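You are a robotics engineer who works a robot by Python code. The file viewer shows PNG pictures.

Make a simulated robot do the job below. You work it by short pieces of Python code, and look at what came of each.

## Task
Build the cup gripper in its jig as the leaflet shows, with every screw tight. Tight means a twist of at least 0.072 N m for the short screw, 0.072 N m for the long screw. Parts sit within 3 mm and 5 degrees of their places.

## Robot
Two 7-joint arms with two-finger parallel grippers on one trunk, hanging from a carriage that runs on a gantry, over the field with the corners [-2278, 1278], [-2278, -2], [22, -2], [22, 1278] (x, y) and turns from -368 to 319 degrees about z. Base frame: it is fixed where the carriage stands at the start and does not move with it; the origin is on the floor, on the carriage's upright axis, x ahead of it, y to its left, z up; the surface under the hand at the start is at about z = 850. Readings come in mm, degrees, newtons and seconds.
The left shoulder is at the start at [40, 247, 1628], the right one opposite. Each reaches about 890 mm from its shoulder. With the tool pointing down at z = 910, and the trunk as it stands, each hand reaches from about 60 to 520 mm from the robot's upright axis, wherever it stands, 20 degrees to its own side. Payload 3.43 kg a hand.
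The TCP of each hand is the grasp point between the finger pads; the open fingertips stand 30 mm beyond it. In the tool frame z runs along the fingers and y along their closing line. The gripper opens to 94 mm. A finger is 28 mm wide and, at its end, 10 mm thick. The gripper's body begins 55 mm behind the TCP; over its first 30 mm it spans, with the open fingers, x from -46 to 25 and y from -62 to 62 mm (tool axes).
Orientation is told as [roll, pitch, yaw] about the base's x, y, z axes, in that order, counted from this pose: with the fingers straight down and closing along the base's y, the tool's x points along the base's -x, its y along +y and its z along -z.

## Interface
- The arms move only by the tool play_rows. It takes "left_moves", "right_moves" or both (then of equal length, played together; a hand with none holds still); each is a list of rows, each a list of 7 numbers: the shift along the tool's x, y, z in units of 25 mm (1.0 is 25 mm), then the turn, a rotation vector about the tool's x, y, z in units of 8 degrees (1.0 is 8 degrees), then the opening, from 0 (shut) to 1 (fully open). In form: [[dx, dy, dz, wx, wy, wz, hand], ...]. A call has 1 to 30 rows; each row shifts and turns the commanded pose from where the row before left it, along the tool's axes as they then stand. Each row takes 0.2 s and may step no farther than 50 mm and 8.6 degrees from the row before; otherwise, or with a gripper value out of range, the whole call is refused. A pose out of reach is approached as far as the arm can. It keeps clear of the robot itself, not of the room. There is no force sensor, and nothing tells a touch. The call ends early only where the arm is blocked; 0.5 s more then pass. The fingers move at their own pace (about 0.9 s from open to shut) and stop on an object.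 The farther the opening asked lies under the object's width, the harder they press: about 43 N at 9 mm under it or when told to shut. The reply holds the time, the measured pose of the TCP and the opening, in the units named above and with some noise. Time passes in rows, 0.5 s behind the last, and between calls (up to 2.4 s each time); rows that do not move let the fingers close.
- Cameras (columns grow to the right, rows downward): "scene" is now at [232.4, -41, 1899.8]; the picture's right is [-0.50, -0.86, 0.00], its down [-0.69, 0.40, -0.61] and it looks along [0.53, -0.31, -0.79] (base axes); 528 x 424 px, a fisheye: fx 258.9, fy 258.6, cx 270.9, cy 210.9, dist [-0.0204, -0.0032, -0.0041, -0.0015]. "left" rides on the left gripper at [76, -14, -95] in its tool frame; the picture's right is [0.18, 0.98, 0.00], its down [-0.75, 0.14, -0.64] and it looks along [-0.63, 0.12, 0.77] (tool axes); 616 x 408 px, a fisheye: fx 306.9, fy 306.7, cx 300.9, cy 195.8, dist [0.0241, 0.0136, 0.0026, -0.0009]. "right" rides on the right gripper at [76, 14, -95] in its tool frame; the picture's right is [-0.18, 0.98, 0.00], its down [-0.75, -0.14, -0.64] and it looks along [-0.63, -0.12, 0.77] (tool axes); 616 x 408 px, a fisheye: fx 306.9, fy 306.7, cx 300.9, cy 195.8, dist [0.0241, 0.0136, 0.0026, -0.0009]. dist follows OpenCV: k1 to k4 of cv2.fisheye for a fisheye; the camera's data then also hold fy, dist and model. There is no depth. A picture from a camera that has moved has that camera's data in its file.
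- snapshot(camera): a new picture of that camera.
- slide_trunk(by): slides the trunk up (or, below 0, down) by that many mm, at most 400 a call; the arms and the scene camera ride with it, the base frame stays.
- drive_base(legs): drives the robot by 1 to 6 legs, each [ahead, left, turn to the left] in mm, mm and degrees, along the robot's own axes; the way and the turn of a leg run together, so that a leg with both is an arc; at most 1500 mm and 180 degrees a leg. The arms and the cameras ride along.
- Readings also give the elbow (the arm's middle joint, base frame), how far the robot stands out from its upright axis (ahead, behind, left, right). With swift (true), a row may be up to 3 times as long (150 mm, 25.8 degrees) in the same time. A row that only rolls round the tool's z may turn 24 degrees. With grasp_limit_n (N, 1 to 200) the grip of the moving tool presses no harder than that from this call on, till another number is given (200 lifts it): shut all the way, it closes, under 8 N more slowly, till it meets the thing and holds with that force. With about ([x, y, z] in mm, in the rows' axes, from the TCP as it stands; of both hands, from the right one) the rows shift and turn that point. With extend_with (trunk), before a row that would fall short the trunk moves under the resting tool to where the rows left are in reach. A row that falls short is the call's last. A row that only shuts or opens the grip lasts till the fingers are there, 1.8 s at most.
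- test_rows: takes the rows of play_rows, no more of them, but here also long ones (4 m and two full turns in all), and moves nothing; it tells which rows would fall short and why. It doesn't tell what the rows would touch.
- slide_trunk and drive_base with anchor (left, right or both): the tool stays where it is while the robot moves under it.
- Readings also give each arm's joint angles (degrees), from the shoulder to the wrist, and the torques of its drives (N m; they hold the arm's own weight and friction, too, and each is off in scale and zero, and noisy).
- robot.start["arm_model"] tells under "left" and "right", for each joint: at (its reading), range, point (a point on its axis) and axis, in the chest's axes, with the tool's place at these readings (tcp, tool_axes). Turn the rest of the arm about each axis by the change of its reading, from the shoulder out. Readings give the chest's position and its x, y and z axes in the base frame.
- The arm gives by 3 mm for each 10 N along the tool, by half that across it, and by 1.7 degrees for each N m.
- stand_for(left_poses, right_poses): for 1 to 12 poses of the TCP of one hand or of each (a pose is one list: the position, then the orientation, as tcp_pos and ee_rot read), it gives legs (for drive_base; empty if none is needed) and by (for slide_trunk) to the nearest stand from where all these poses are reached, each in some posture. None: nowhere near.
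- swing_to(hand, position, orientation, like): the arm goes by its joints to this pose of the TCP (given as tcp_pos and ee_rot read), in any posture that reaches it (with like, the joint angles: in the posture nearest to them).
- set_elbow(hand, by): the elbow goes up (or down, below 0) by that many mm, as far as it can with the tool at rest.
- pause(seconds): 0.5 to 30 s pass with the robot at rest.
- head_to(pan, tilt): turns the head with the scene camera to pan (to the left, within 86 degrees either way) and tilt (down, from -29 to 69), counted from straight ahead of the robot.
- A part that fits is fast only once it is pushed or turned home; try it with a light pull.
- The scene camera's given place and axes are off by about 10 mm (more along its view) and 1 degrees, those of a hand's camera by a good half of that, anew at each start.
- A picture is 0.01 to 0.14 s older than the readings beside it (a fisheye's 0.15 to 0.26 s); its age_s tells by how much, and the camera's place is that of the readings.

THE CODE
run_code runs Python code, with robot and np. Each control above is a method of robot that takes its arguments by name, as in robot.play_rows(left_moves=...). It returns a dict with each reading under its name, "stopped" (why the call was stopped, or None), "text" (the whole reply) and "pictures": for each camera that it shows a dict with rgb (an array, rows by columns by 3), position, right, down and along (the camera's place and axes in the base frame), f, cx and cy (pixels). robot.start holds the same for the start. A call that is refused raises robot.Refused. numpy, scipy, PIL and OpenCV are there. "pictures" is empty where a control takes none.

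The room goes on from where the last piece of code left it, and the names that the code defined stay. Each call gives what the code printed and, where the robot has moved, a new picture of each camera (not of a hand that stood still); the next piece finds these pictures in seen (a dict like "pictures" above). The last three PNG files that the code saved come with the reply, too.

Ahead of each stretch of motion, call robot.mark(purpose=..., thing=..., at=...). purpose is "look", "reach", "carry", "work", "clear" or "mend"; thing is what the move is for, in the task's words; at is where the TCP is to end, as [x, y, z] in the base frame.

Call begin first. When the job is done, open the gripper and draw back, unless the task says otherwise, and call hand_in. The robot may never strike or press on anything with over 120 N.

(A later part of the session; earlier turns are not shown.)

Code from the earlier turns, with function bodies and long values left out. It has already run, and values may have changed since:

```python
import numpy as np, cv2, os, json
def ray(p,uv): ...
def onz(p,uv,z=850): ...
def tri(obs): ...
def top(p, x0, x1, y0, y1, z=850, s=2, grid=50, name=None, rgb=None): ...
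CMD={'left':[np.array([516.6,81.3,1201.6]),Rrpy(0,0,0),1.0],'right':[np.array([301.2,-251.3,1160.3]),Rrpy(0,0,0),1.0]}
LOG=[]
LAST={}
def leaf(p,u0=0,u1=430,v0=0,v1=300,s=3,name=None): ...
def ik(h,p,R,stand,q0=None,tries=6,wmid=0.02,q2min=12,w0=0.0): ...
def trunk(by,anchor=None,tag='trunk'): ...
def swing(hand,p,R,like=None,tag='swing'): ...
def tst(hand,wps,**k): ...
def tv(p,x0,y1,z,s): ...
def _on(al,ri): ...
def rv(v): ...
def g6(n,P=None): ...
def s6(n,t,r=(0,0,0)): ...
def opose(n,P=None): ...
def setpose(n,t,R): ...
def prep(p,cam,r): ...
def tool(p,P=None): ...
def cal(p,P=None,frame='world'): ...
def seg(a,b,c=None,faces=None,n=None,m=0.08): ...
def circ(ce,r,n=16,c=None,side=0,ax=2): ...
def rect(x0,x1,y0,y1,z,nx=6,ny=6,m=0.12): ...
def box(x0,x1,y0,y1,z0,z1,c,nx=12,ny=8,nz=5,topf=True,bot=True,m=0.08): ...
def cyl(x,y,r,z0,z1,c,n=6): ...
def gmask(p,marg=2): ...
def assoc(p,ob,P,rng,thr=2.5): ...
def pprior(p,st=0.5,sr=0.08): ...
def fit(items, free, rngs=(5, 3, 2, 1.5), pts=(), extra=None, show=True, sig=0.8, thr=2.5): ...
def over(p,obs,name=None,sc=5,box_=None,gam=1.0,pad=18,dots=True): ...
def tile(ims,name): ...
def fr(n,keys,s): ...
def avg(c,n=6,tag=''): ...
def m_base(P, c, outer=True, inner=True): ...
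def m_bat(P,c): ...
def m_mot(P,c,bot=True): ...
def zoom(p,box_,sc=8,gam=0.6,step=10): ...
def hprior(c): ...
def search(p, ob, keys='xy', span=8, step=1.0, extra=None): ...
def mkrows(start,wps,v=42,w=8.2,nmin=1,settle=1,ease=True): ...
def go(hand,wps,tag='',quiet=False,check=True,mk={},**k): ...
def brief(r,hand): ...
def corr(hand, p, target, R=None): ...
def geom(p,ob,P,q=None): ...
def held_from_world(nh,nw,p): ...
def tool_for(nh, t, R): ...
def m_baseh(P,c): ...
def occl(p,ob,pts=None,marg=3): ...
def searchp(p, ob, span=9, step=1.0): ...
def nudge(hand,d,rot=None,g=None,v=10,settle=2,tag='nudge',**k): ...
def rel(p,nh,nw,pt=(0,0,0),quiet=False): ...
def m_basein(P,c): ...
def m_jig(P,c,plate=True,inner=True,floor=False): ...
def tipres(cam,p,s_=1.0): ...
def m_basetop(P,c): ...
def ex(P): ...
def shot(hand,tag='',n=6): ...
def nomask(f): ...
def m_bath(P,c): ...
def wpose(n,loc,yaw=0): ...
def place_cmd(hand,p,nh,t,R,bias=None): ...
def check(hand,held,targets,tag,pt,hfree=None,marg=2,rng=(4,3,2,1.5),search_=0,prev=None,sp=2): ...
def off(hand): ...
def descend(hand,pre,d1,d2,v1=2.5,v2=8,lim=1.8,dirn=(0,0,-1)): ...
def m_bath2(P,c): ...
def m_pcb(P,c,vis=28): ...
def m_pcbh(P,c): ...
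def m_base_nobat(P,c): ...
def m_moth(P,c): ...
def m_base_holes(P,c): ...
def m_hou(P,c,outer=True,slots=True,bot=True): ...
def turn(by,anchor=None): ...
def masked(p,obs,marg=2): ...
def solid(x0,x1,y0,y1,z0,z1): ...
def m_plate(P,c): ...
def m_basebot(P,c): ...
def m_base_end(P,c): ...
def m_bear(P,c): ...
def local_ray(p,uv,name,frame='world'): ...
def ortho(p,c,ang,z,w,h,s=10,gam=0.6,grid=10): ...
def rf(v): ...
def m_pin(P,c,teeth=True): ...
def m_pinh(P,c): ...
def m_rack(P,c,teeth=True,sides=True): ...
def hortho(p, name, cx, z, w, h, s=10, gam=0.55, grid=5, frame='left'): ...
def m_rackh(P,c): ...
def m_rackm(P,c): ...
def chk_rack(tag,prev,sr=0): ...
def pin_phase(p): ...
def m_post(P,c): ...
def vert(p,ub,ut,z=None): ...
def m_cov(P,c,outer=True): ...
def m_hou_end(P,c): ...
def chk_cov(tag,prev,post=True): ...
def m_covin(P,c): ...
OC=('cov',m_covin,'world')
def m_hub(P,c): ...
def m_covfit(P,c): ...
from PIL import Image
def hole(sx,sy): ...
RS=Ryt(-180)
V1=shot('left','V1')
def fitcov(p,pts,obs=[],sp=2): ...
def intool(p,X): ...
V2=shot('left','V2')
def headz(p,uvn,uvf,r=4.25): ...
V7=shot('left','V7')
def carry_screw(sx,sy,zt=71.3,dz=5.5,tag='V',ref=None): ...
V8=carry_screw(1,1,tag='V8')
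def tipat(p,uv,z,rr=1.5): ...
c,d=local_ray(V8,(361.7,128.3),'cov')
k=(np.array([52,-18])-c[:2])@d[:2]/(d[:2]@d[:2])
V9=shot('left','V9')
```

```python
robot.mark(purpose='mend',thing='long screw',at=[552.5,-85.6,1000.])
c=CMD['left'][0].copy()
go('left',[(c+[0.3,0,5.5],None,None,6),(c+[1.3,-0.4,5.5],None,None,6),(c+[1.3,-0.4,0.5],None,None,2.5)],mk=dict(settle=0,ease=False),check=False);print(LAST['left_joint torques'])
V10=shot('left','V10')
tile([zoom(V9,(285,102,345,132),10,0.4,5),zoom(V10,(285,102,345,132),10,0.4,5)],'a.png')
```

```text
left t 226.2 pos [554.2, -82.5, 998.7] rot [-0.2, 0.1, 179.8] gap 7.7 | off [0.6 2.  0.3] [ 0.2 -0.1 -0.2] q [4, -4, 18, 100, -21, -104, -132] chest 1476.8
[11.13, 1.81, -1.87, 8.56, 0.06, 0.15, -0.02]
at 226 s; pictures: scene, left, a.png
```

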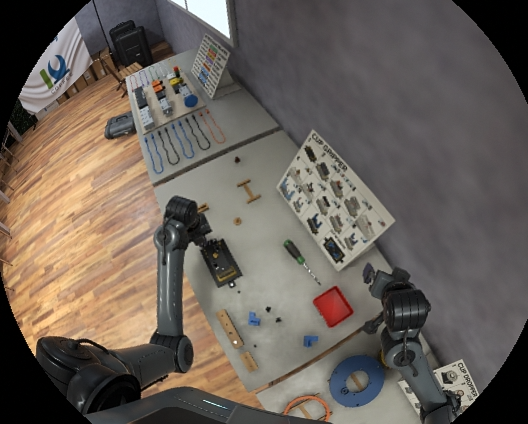

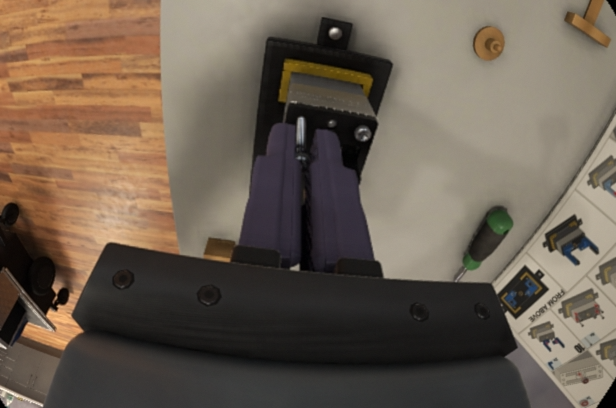

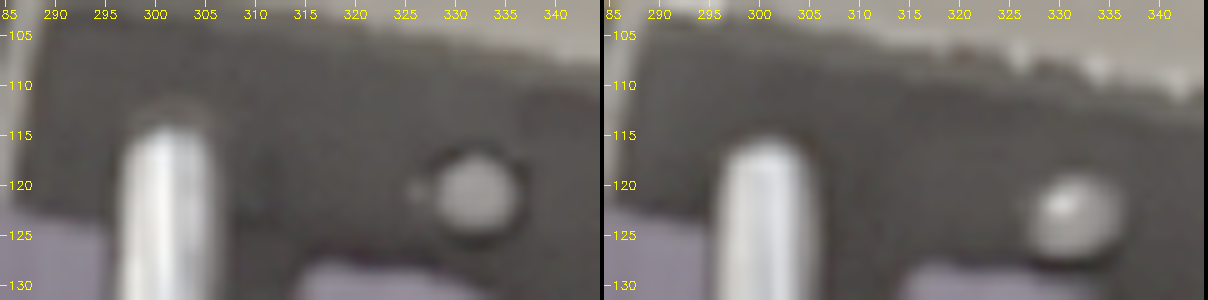

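```python
def feed(zend=964.5):
    robot.mark(purpose='carry',thing='long screw',at=[float(CMD['left'][0][0]),float(CMD['left'][0][1]),zend])
    c=CMD['left'][0];o0=off('left')[2]
    go('left',[([c[0],c[1],zend+6],None,None,8),([c[0],c[1],zend],None,None,3)],mk=dict(settle=0,ease=False),check=False);print(LAST['left_joint torques'])
    assert off('left')[2]<2.2
    robot.mark(purpose='clear',thing='long screw',at=[float(c[0]),float(c[1]),1000.])
    go('left',[(None,None,0.22)],mk=dict(settle=1),check=False)
    return shot('left','rel')
V11=feed()
robot.mark(purpose='reach',thing='long screw',at=[254.,-22.,921.])
c=CMD['left'][0]
go('left',[(c+[0,0,30],RS,.22),([520,-78,1002],RS,.22),([380,-48,992],RS,.22),([260,-23,958],RS,.22),([254.3,-22.1,940],RS,.22,20)],'scr3',mk=dict(settle=2))
V12=shot('left','V12')
tile([zoom(V11,(272,105,392,195),6,0.6),zoom(V12,(262,95,342,185),8,0.7)],'a.png')
```

```text
left t 227.5 pos [553.6, -85.3, 965.7] rot [-0.1, 0.1, 179.8] gap 7.7 | off [ 0.  -0.8  1.2] [ 0.1 -0.1 -0.2] q [3, -2, 17, 96, -21, -98, -130] chest 1476.9
[10.59, 1.12, -0.98, 7.18, 0.15, 0.47, -0.05]
left t 228.5 pos [553.6, -84.3, 966.4] rot [0.0, -0.1, 179.7] gap 20.6 | off [0.  0.2 1.9] [ 0.   0.1 -0.3] q [3, -2, 17, 96, -22, -98, -131] chest 1476.8
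left t 231.6 pos [254.5, -21.2, 939.8] rot [-0.2, 0.0, 179.8] gap 20.6 | off [ 0.2  0.9 -0.2] [ 0.2 -0.  -0.2] q [-34, 18, -22, 123, -21, -85, -85] chest 1477.0
at 232 s; pictures: scene, left, a.png
```

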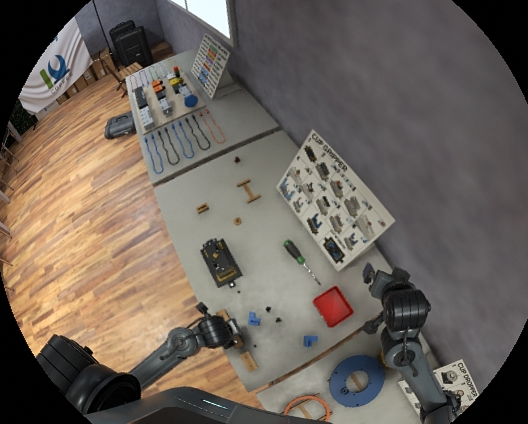

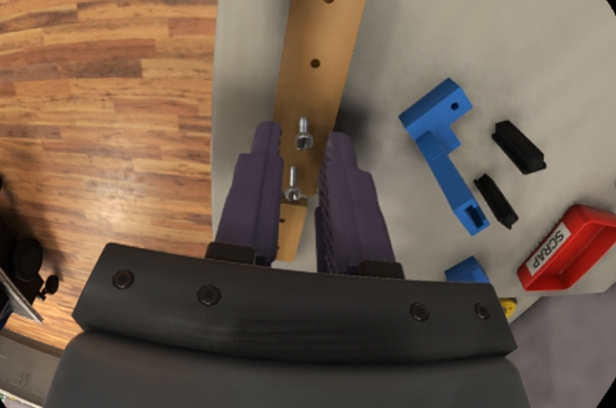

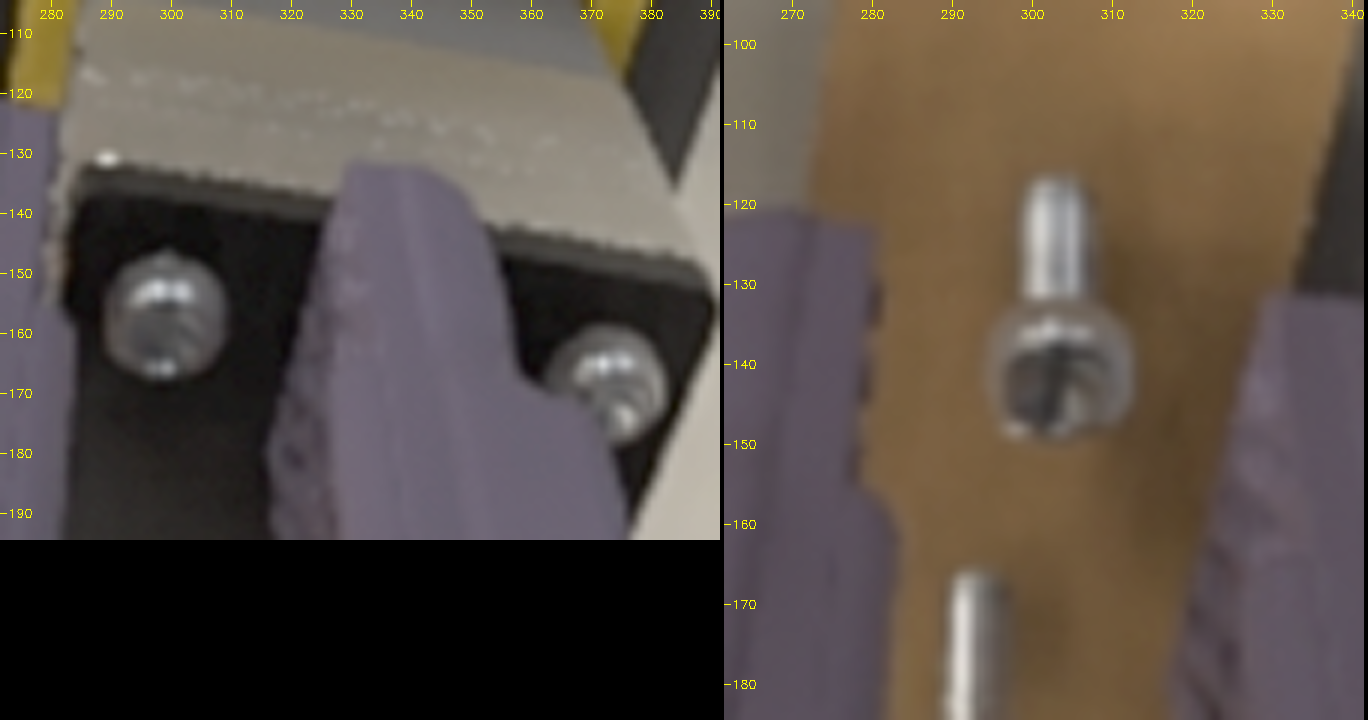

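```python
def pinch(p,uvh,uve):
    q=cal(p);h=onz(q,uvh,897.3);e=onz(q,uve,875.5)-[2.6,0,0];X=intool(p,(h+e)/2);print(h,e,X)
    d=np.array([X[0]-1.0,-(X[1]-0.5),0]);print('shift',d)
    c=CMD['left'][0]+d
    go('left',[([c[0],c[1],930],RS,.22,10),([c[0],c[1],921.6],RS,.22,6)],mk=dict(settle=0,ease=False),check=False)
    go('left',[(None,None,0)],mk=dict(settle=1),check=False)
    return shot('left','pinch')
V13=pinch(V12,(303.5,140.3),(303.3,116.3))
tile([zoom(V7,(262,100,342,190),8,0.7),zoom(V13,(262,100,342,190),8,0.7)],'a.png')
```

```text
[254.10138173 -23.20720614 897.3       ] [254.52203563 -22.62130937 875.5       ] [ 1.18630225  1.37085457 53.34823744]
shift [ 0.18630225 -0.87085457  0.        ]
left t 232.7 pos [255.4, -21.7, 921.7] rot [0.0, 0.0, 179.7] gap 20.6 | off [0.9 1.3 0.1] [ 0.   0.  -0.3] q [-32, 20, -24, 120, -21, -82, -84] chest 1477.0
left t 233.9 pos [255.4, -21.7, 921.8] rot [-0.2, 0.0, 179.8] gap 7.6 | off [0.9 1.3 0.2] [ 0.2 -0.  -0.2] q [-32, 20, -24, 120, -21, -82, -84] chest 1477.0
at 234 s; pictures: scene, left, a.png
```

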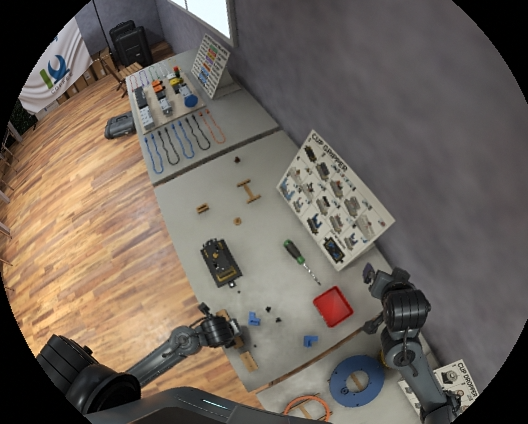

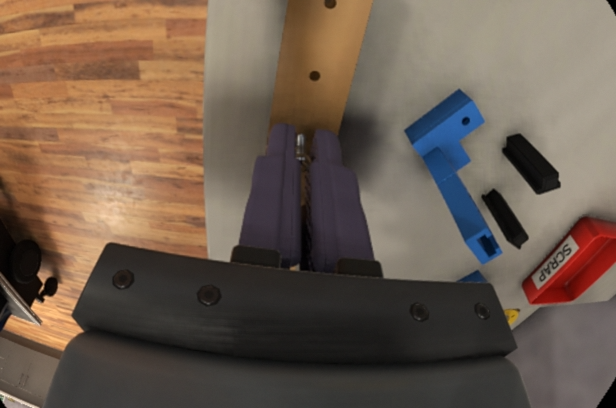

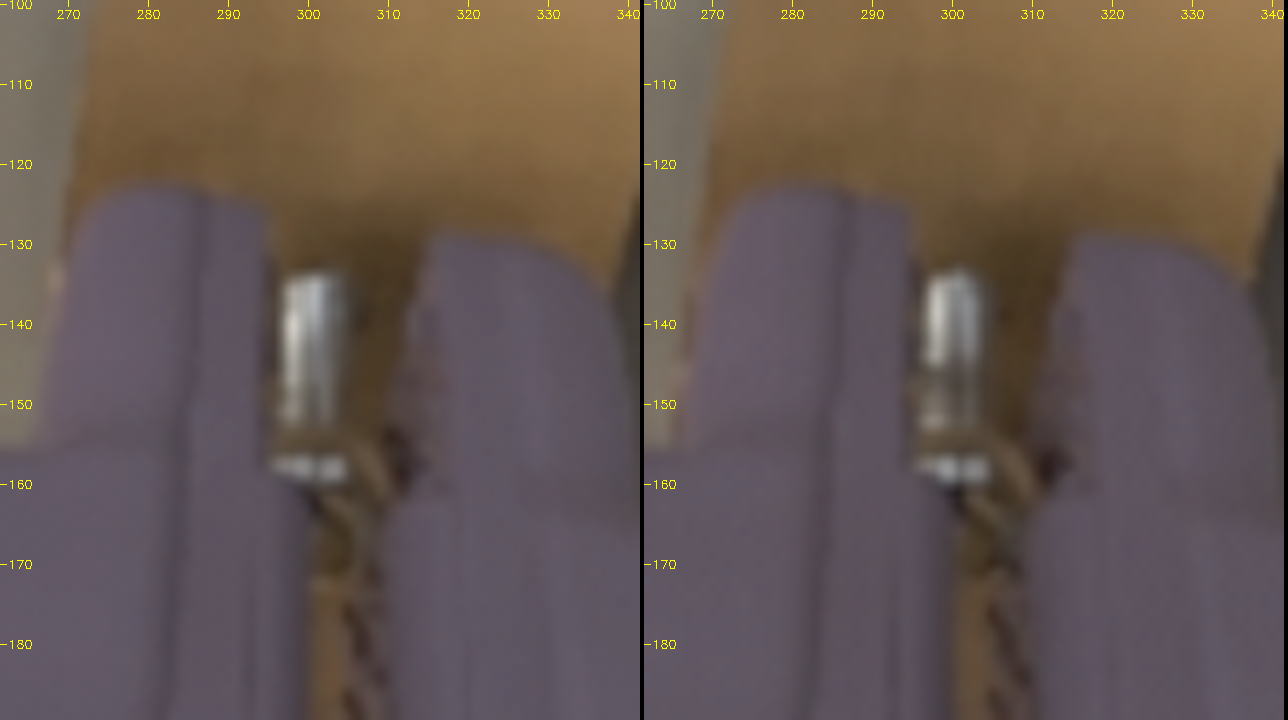

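```python
V14=carry_screw(-1,-1,zt=72.3,dz=4,tag='V14')
Image.fromarray(zoom(V14,(228,88,328,138),12,0.45)).save('a.png')
over(V14,[OC],'b.png',sc=6,gam=.6,box_=(220,0,380,150))
```

```text
left t 237.0 pos [450.3, -119.2, 1007.8] rot [-0.1, 0.0, 179.7] gap 7.6 | off [1.  0.5 0.4] [ 0.1 -0.  -0.3] q [-6, -5, 3, 111, -18, -105, -121] chest 1476.2
at 237 s; pictures: scene, left, a.png, b.png
```

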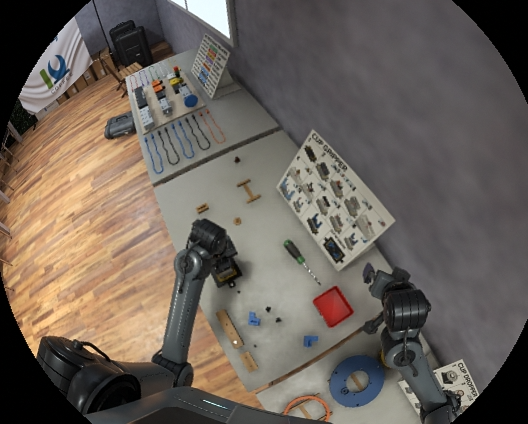

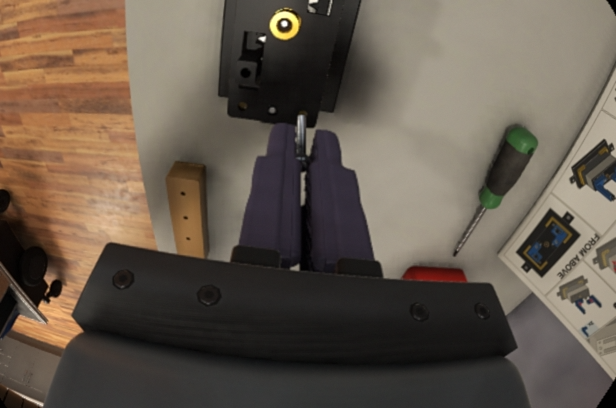

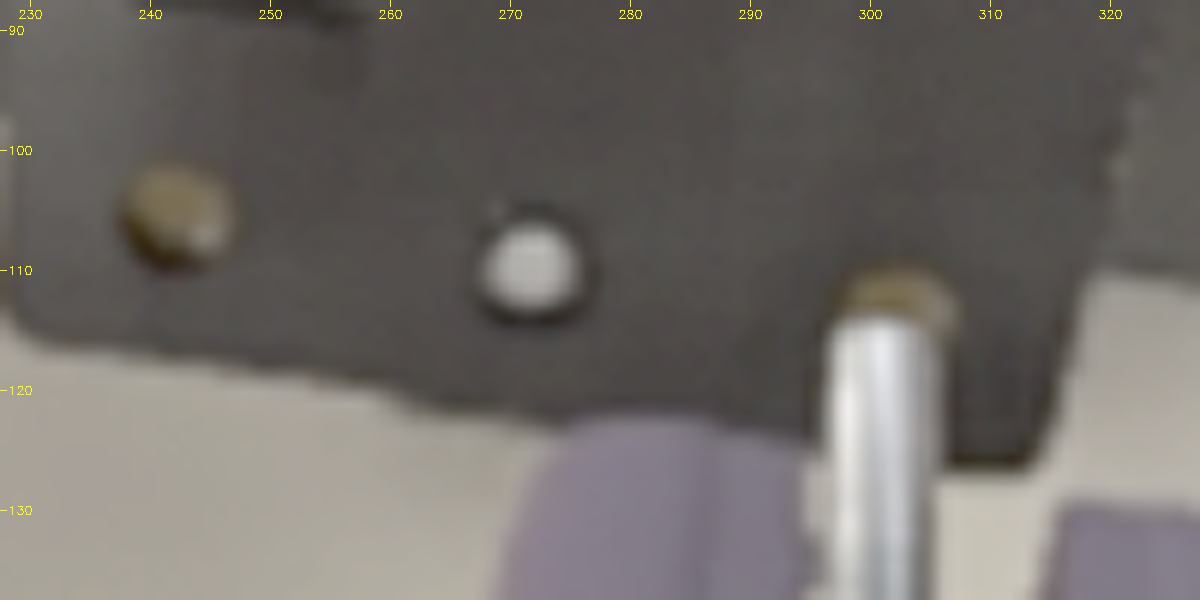

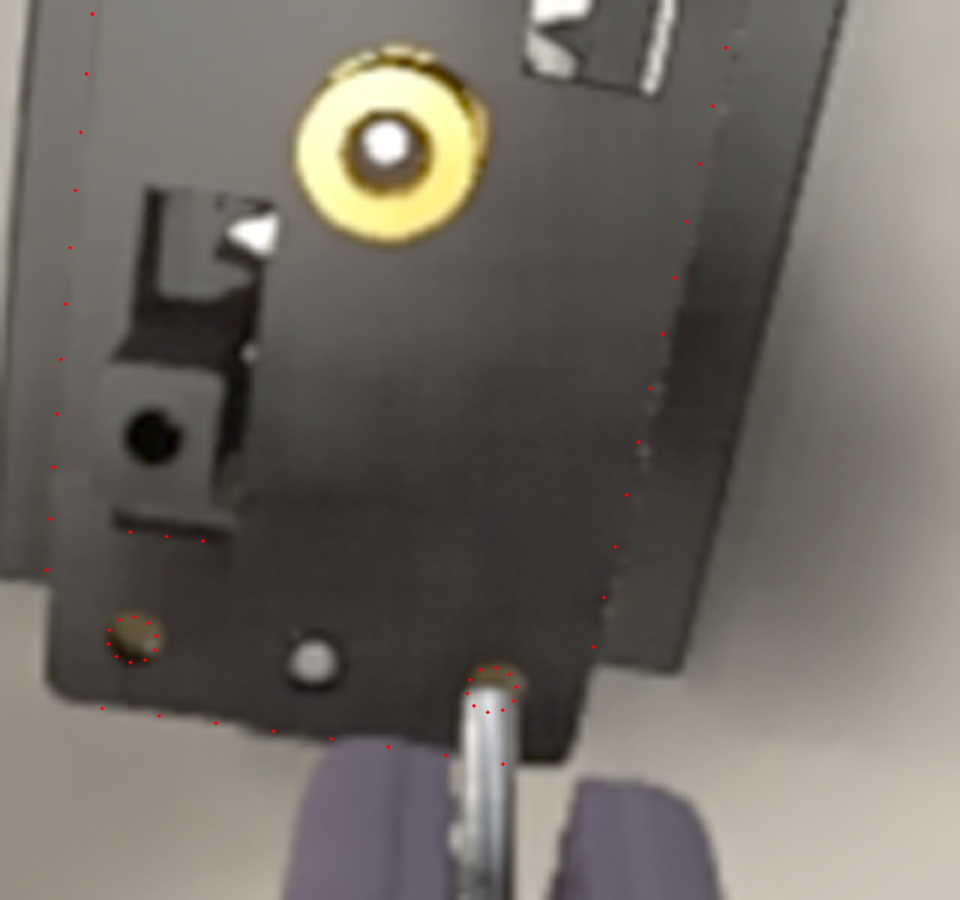

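```python
fitcov(V14,[((242.2,105.4),(-52,18,0)),((271.8,109.6),(-52,0,0)),((302.4,113.8),(-52,-18,0))])
a=intool(V14,hole(-1,-1));b=tipat(V14,(301.2,113.7),72.3,2.2);print(a,b,a-b)
d=a-b
ok=descend('left',[d[0],-d[1],0],7.5,0,v1=2.5)
V15=shot('left','V15')
tile([zoom(V14,(262,102,322,132),10,0.4,5),zoom(V15,(262,102,322,132),10,0.4,5)],'a.png')
```

```text
p106:cov n2 0.14; p106:cov n2 0.50; p106:cov n2 0.33;
  p106 -0.32 -0.87 -0.04 -0.00 0.00 -0.00
[6.29868463e-02 1.18016866e+00 7.59388220e+01] [-0.47266397  0.68786214 72.3       ] [0.53565082 0.49230652 3.63882196]
left t 238.1 pos [449.4, -119.2, 999.9] rot [-0.1, 0.0, 179.9] gap 7.6 | off [-0.5  1.  -0. ] [ 0.1 -0.  -0.1] q [-7, -5, 3, 110, -18, -104, -120] chest 1476.2
  tau [7.85, -0.83, -2.61, 8.69, 0.1, 0.16, 0.06]
at 238 s; pictures: scene, left, a.png
```

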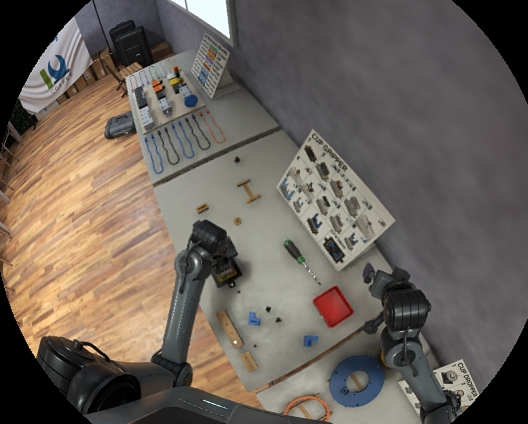

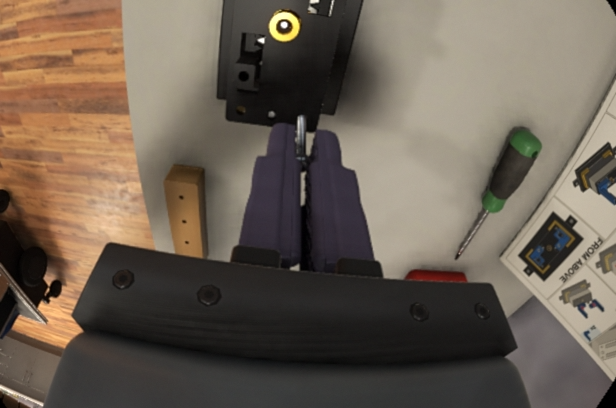

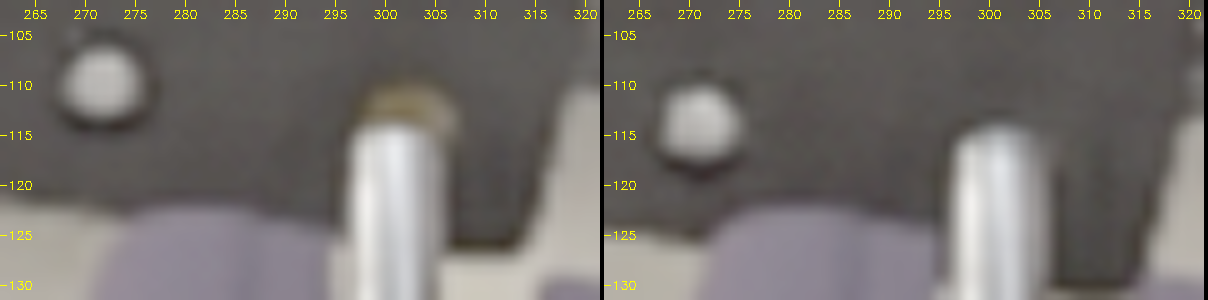

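```python
V16=feed(965.8)
robot.mark(purpose='reach',thing='long screw',at=[221.,-22.,921.])
c=CMD['left'][0]
go('left',[(c+[0,0,20],RS,.22),([410,-103,992],RS,.22),([228,-25,958],RS,.22),([220.6,-22.8,940],RS,.22,20)],'scr4',mk=dict(settle=2))
V17=shot('left','V17')
tile([zoom(V16,(212,105,332,195),6,0.6),zoom(V17,(262,95,342,185),8,0.7)],'a.png')
```

```text
left t 239.6 pos [451.0, -118.1, 967.2] rot [-0.1, 0.0, 179.9] gap 7.6 | off [1.1 2.1 1.4] [ 0.1 -0.  -0.1] q [-7, -3, 2, 105, -18, -99, -119] chest 1476.2
[7.49, -0.74, -1.56, 8.79, 0.14, 0.13, 0.03]
left t 241.0 pos [451.0, -118.0, 967.3] rot [-0.1, 0.0, 179.9] gap 20.5 | off [1.1 2.2 1.5] [ 0.1 -0.  -0.1] q [-7, -3, 2, 105, -18, -99, -119] chest 1476.2
left t 243.7 pos [220.2, -21.2, 940.0] rot [-0.1, 0.0, 179.9] gap 20.5 | off [-0.4  1.6  0. ] [ 0.1 -0.  -0.1] q [-31, 25, -33, 124, -19, -85, -76] chest 1476.2
at 244 s; pictures: scene, left, a.png
```

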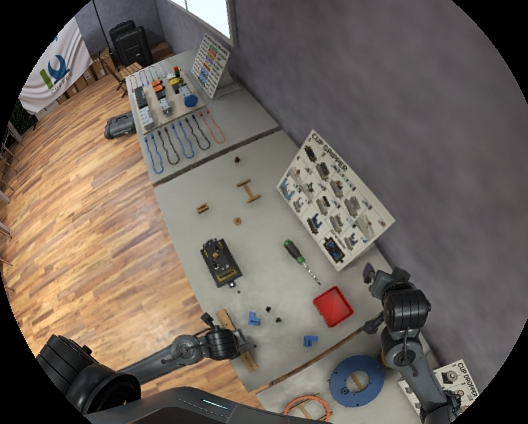

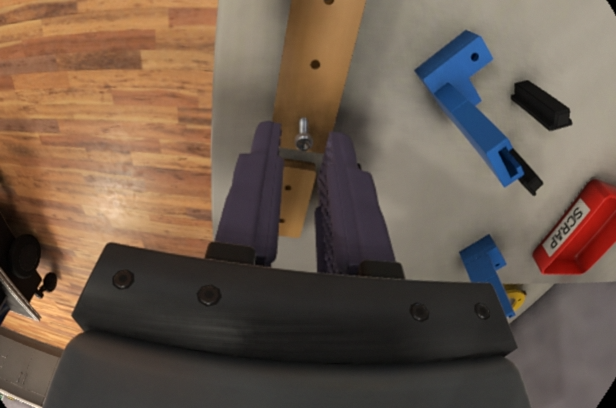

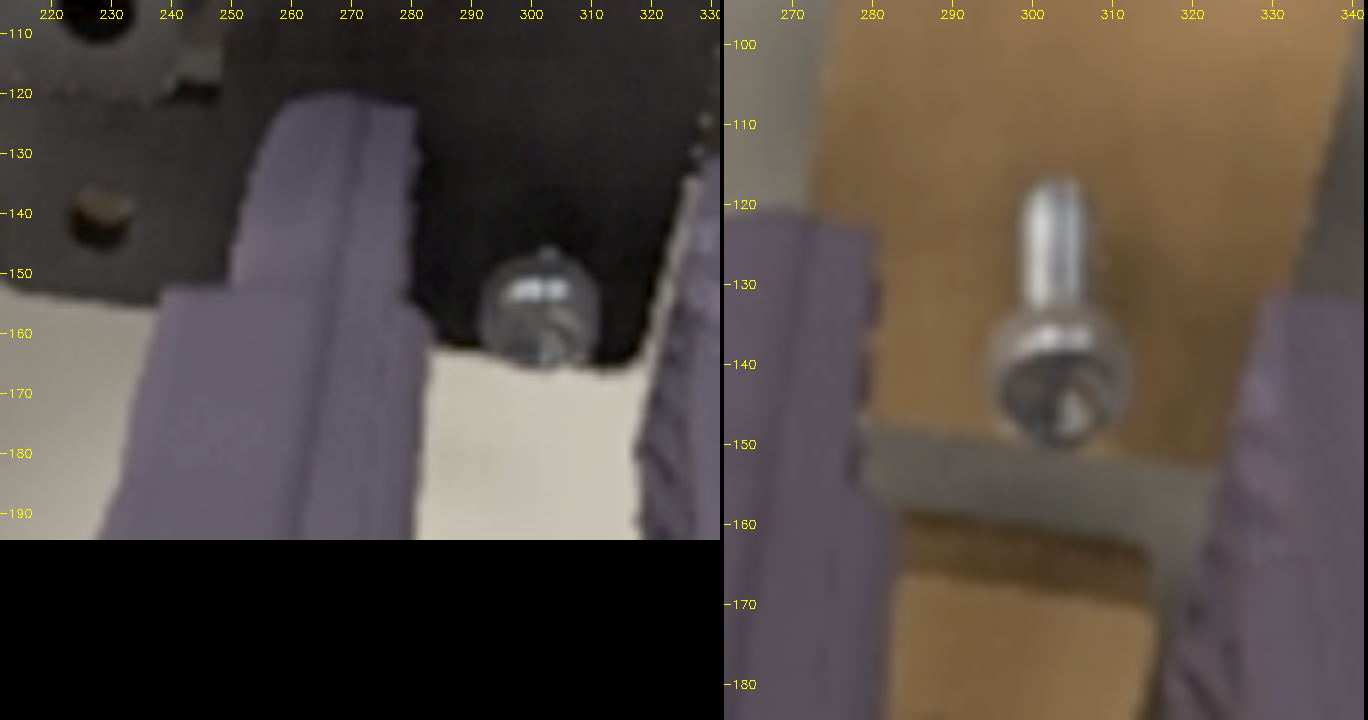

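```python
V18=pinch(V17,(303.3,141.4),(303.0,116.7))
assert 7<LAST['left_finger_gap']<8.6
V19=carry_screw(-1,1,zt=72.3,dz=4,tag='V19')
Image.fromarray(zoom(V19,(280,92,380,142),12,0.45)).save('a.png')
tile([zoom(V13,(262,100,342,190),6,0.7),zoom(V18,(262,100,342,190),6,0.7)],'b.png')
```

```text
[219.63831309 -23.38073676 897.3       ] [220.50981863 -22.66367188 875.5       ] [ 0.38317747  1.38228559 54.01740835]
shift [-0.61682253 -0.88228559  0.        ]
left t 244.8 pos [220.8, -21.8, 922.7] rot [-0.1, 0.0, 179.9] gap 20.5 | off [0.8 1.9 1.1] [ 0.1 -0.  -0.1] q [-28, 26, -35, 121, -19, -83, -74] chest 1476.2
left t 245.8 pos [220.8, -21.8, 922.7] rot [-0.1, 0.0, 179.9] gap 8.1 | off [0.8 1.9 1.1] [ 0.1 -0.  -0.1] q [-29, 26, -35, 121, -19, -83, -74] chest 1476.2
left t 249.1 pos [448.3, -83.4, 1008.1] rot [-0.1, 0.0, 179.9] gap 8.1 | off [-1.   0.3  0.7] [ 0.1 -0.  -0.1] q [-11, -4, 5, 116, -13, -105, -128] chest 1476.6
at 249 s; pictures: scene, left, a.png, b.png
```

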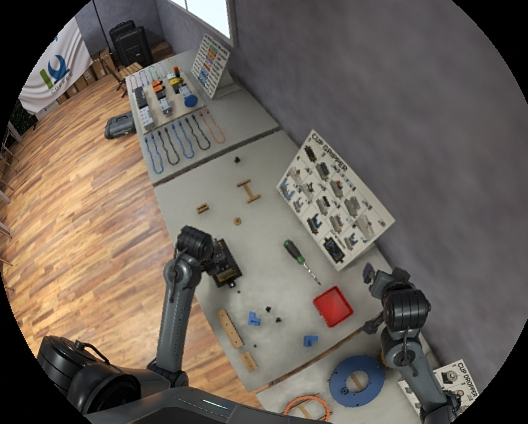

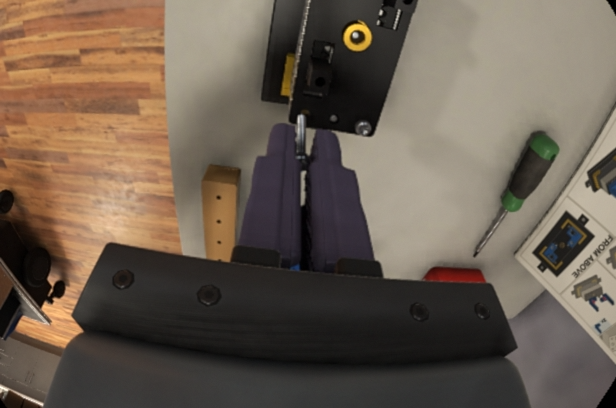

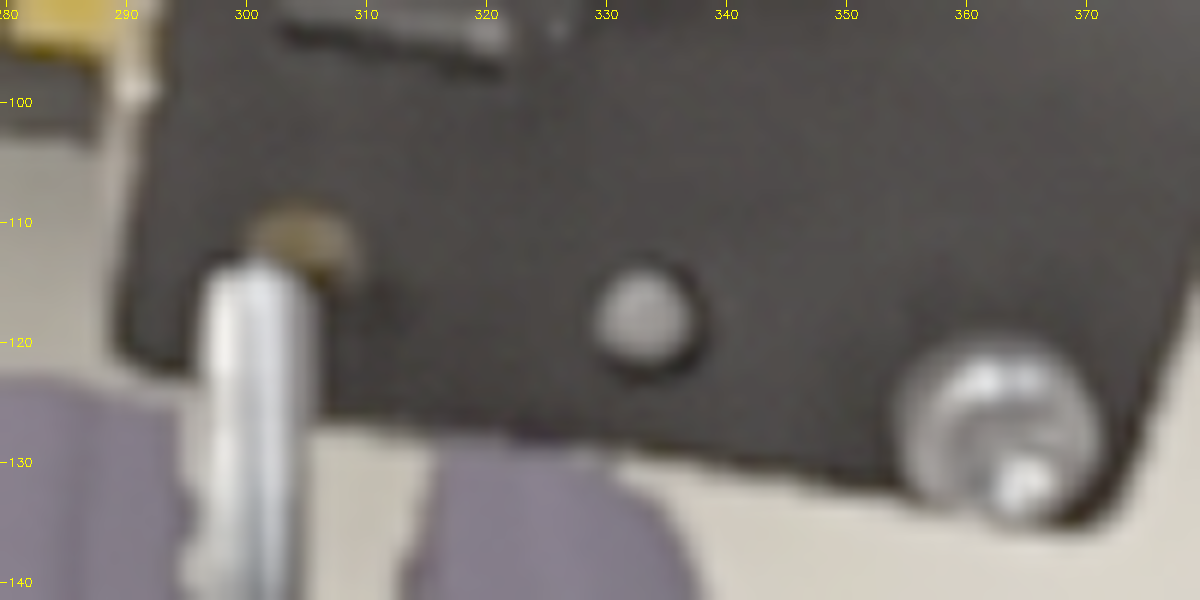

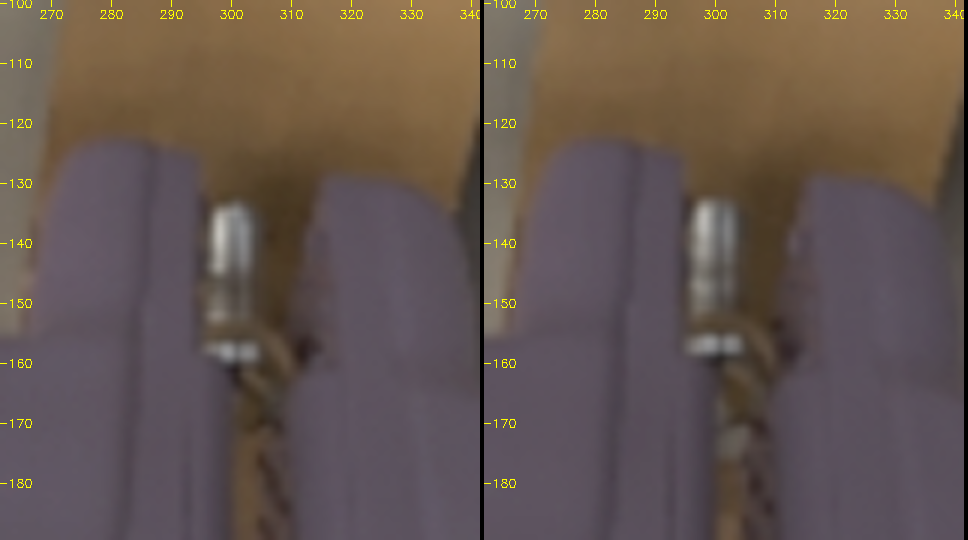

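```python
fitcov(V19,[((304.4,112.7),(-52,18,0)),((333.2,117.7),(-52,0,0))])
a=intool(V19,hole(-1,1));b=tipat(V19,(301.1,113.0),73.2,2.2);print(a,b,a-b)
d=a-b
ok=descend('left',[d[0]-0.2,-d[1],0],7,0,v1=2.5)
V20=shot('left','V20')
tile([zoom(V19,(285,102,345,132),10,0.4,5),zoom(V20,(285,102,345,132),10,0.4,5)],'a.png')
```

```text
p111:cov n2 0.33; p111:cov n2 0.33;
  p111 -0.06 -0.36 0.08 -0.00 0.00 0.00
[ 0.71430442  2.25099716 76.59802444] [-0.44342373  0.62292275 73.2       ] [1.15772815 1.62807442 3.39802444]
left t 250.4 pos [451.1, -83.8, 1001.0] rot [-0.1, 0.0, 179.9] gap 8.1 | off [0.8 1.6 0.6] [ 0.1 -0.  -0.1] q [-11, -4, 5, 114, -14, -104, -128] chest 1476.6
  tau [7.31, -0.46, -2.26, 8.8, 0.12, 0.1, 0.03]
at 250 s; pictures: scene, left, a.png
```

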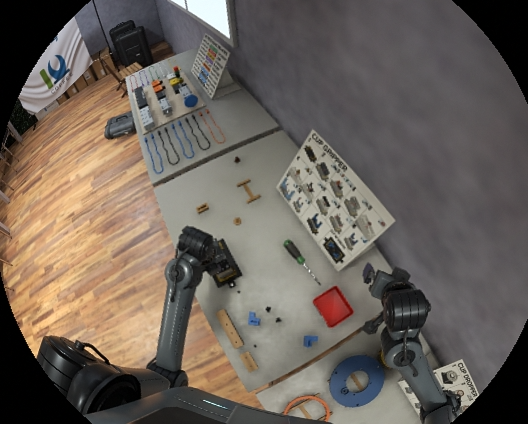

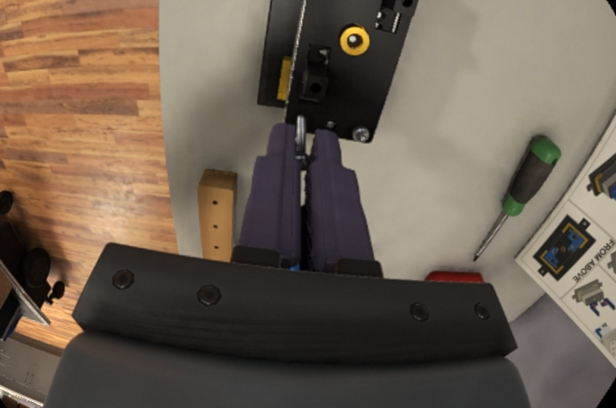

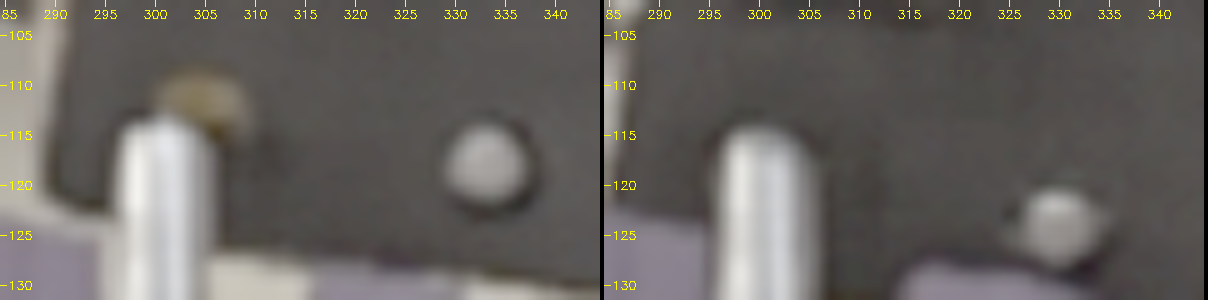

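```python
CMDbak=CMD['left'][0].copy()
V21=feed(966.8)
Image.fromarray(zoom(V21,(262,60,402,195),7,0.6)).save('a.png')
```

```text
left t 251.9 pos [449.6, -84.0, 966.3] rot [-0.2, 0.1, 179.7] gap 8.1 | off [-0.7  1.4 -0.5] [ 0.2 -0.1 -0.3] q [-12, -3, 4, 110, -14, -98, -126] chest 1476.6
[6.27, 0.02, -1.78, 8.78, 0.13, 0.1, -0.01]
left t 252.9 pos [449.5, -84.0, 966.2] rot [-0.2, 0.1, 179.7] gap 20.8 | off [-0.8  1.4 -0.6] [ 0.2 -0.1 -0.3] q [-12, -3, 4, 110, -14, -98, -126] chest 1476.6
at 253 s; pictures: scene, left, a.png
```

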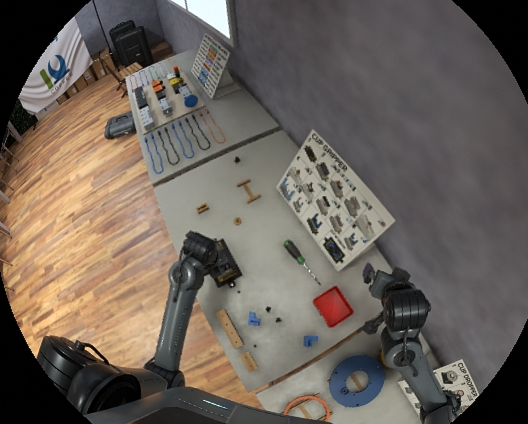

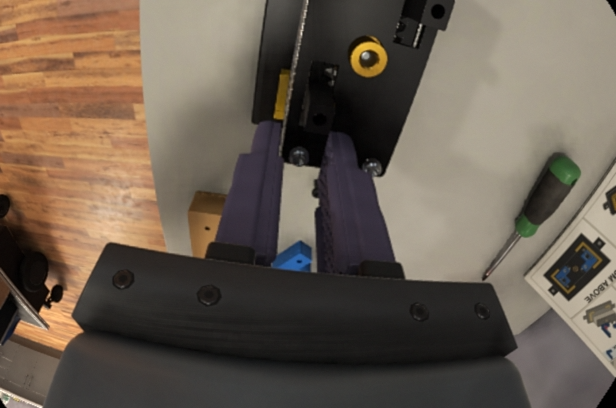

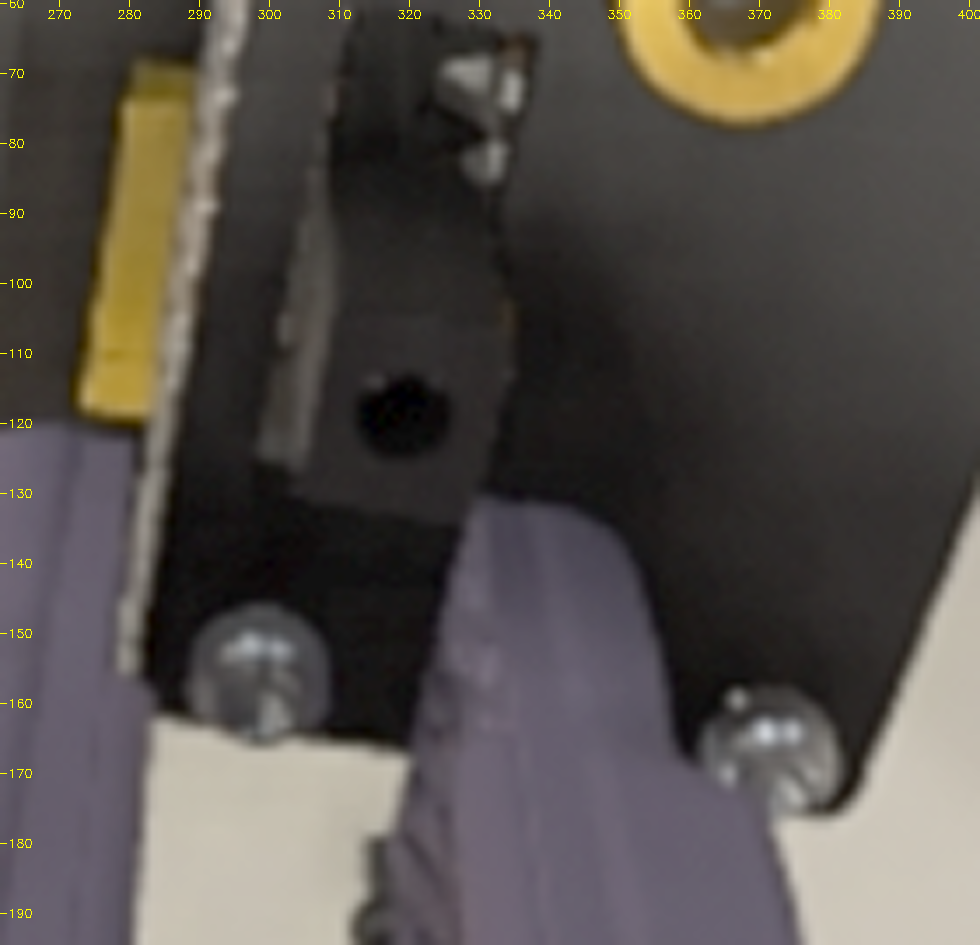

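```python
for p in (V1,V14,V19,V21,V8): print(p['id'],cal(p)['position'].round(0))
a=top(cal(V14),235,480,-400,-320,z=864,s=5,grid=20); b=top(cal(V21),235,480,-400,-320,z=864,s=5,grid=20)
Image.fromarray(np.vstack([a,b])).save('a.png')
tile([zoom(V14,(445,115,545,265),6,0.7),zoom(V21,(475,145,590,290),6,0.7)],'b.png')
print([(i,t,c) for i,(t,c,p,r) in enumerate(LOG)][:60])
```

```text
(p, u0=0, u1=430, v0=0, v1=300, s=3, name=None)
p93 [ 627. -108. 1103.]
p106 [ 525. -108. 1100.]
p111 [ 524.  -71. 1100.]
p113 [ 525.  -72. 1059.]
p100 [ 629.  -72. 1101.]
[(0, 'start', 'scene'), (1, 'start', 'right'), (2, 'start', 'left'), (3, 'leaf1', 'right'), (4, 'leaf1', 'scene'), (5, 'leaf1', 'right'), (6, 'leaf2', 'right'), (7, 'leaf3', 'right'), (8, 'leaf4', 'right'), (9, 'park', 'right'), (10, 'head', 'scene'), (11, 'park', 'right'), (12, 'park2', 'right'), (13, 'jig1', 'left'), (14, 'jig1', 'scene'), (15, 'b1', 'left'), (16, 'b2', 'left'), (17, 'b2b', 'left'), (18, 'b3', 'left'), (19, 'b4', 'left'), (20, 'b5', 'left'), (21, 'b6', 'left'), (22, 'b7', 'left'), (23, 'b8', 'left'), (24, 'b9', 'left'), (25, 'c1', 'left'), (26, 'bat1', 'left'), (27, 'bat2', 'left'), (28, 'bat3', 'left'), (29, 'bat4', 'left'), (30, 'bat5', 'left'), (31, 'pcb1', 'left'), (32, 'pcb2', 'left'), (33, 'pcb3', 'left'), (34, 'pcb4', 'left'), (35, 'pcb5', 'left'), (36, 'mot1', 'left'), (37, 'mot2', 'left'), (38, 'mot3', 'left'), (39, 'mot4', 'left'), (40, 'h0', 'left'), (41, 'hou1', 'left'), (42, 'hou2', 'left'), (43, 'hou3', 'left'), (44, 'hou4', 'left'), (45, 'hou5', 'left'), (46, 'hou6', 'left'), (47, 'hou7', 'left'), (48, 'hou8', 'left'), (49, 'hou9', 'left'), (50, 'be1', 'left'), (51, 'be2', 'left'), (52, 'be3', 'left'), (53, 'be4', 'left'), (54, 'be5', 'left'), (55, 'sc', 'scene'), (56, 'pi1', 'left'), (57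, 'pi2', 'left'), (58, 'pi3', 'left'), (59, 'pi4', 'left')]
at 253 s; pictures: a.png, b.png
```

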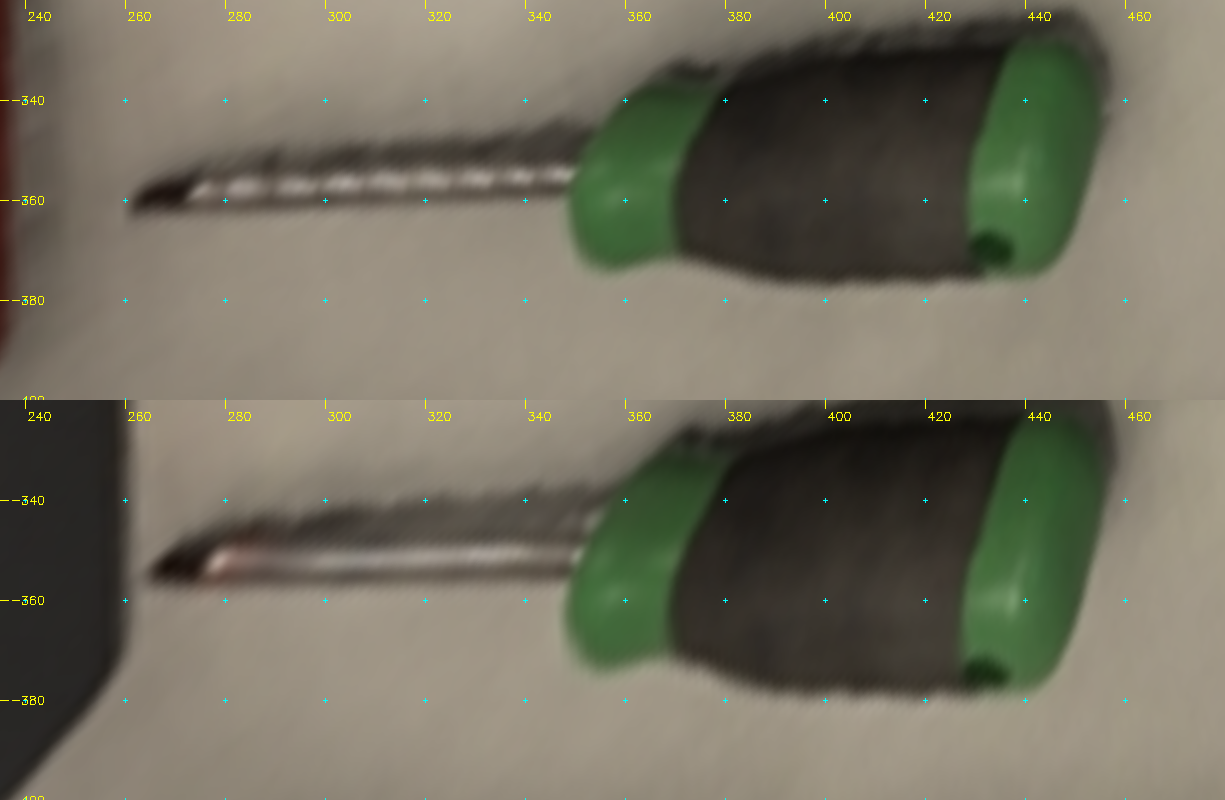

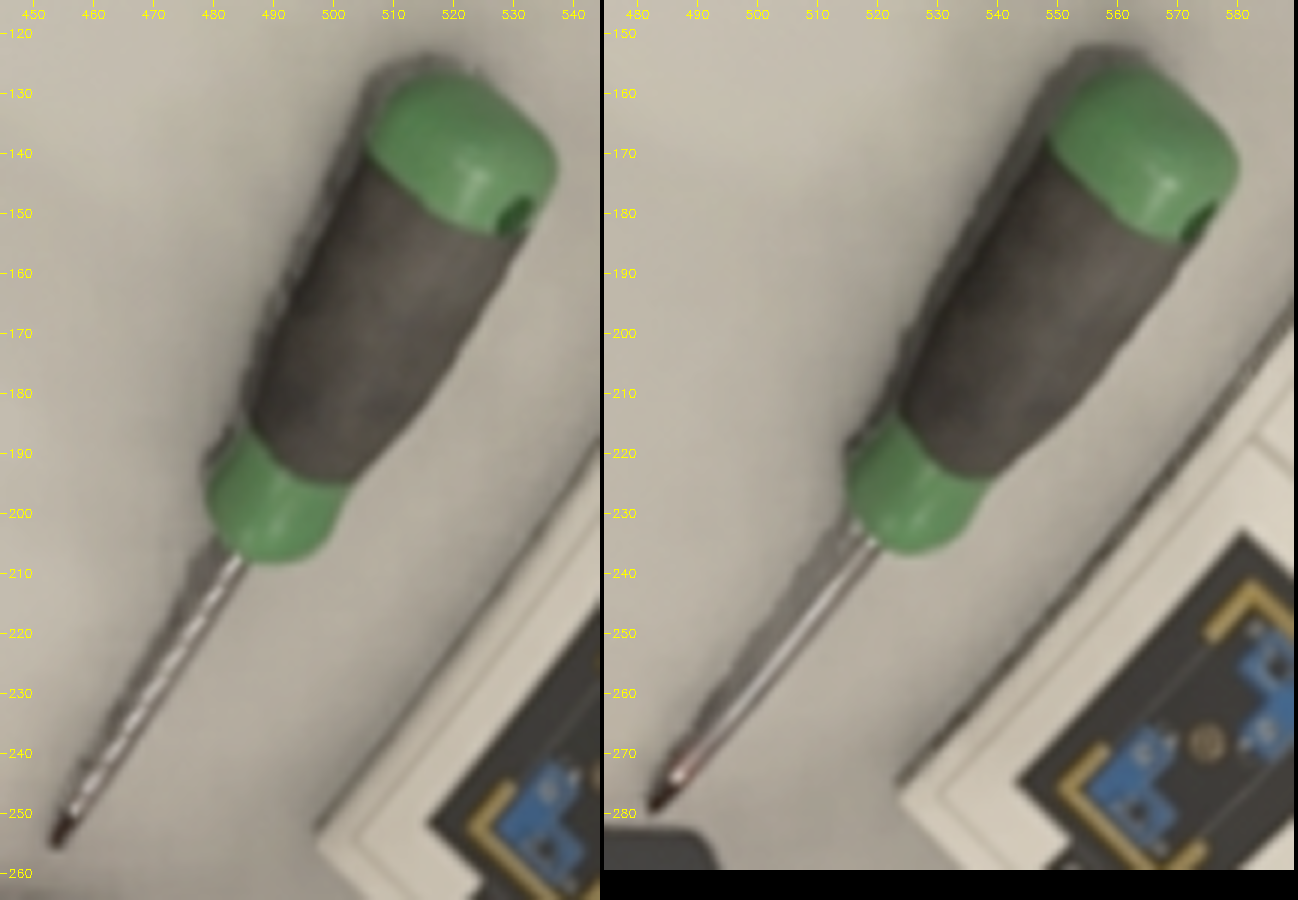

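```python
for i in (5,6,7,8):
    p=LOG[i][2]; print(i,p['position'].round(0),p.get('id'))
import itertools
ims=[]
for i in (6,7,8):
    p=LOG[i][2]
    try: ims.append(leaf(p,0,430,0,150,3))
    except Exception as e: print(e)
Image.fromarray(np.vstack(ims)).save('a.png')
X,res=tri([(cal(V14),(453.2,256)),(cal(V21),(482.2,279.8))]);print(X,res)
print(onz(cal(V14),(453.2,256),851),onz(cal(V21),(482.2,279.8),851))
tile([zoom(LOG[i][2],(0,0,616,408),1,0.9,100) for i in (5,6)],'b.png');tile([zoom(LOG[i][2],(0,0,616,408),1,0.9,100) for i in (7,8)],'c.png')
```

```text
5 [ 492. -282. 1106.] p6
6 [ 415. -400. 1146.] p7
7 [ 566. -314.  995.] p8
8 [ 369. -320.  994.] p9
code8:7: RuntimeWarning: divide by zero encountered in divide
  im=np.clip(im.astype(float)*235/np.percentile(im,90),0,255).astype(np.uint8)
code8:7: RuntimeWarning: invalid value encountered in divide
  im=np.clip(im.astype(float)*235/np.percentile(im,90),0,255).astype(np.uint8)
code8:7: RuntimeWarning: invalid value encountered in cast
  im=np.clip(im.astype(float)*235/np.percentile(im,90),0,255).astype(np.uint8)
[ 242.34404164 -378.44111752  846.5770576 ] [array([ 0.1, -0.1]), array([-0.1,  0.1])]
[ 246.98442796 -373.71702954  851.        ] [ 248.54853697 -372.03099027  851.        ]
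at 253 s; pictures: a.png, b.png, c.png
```

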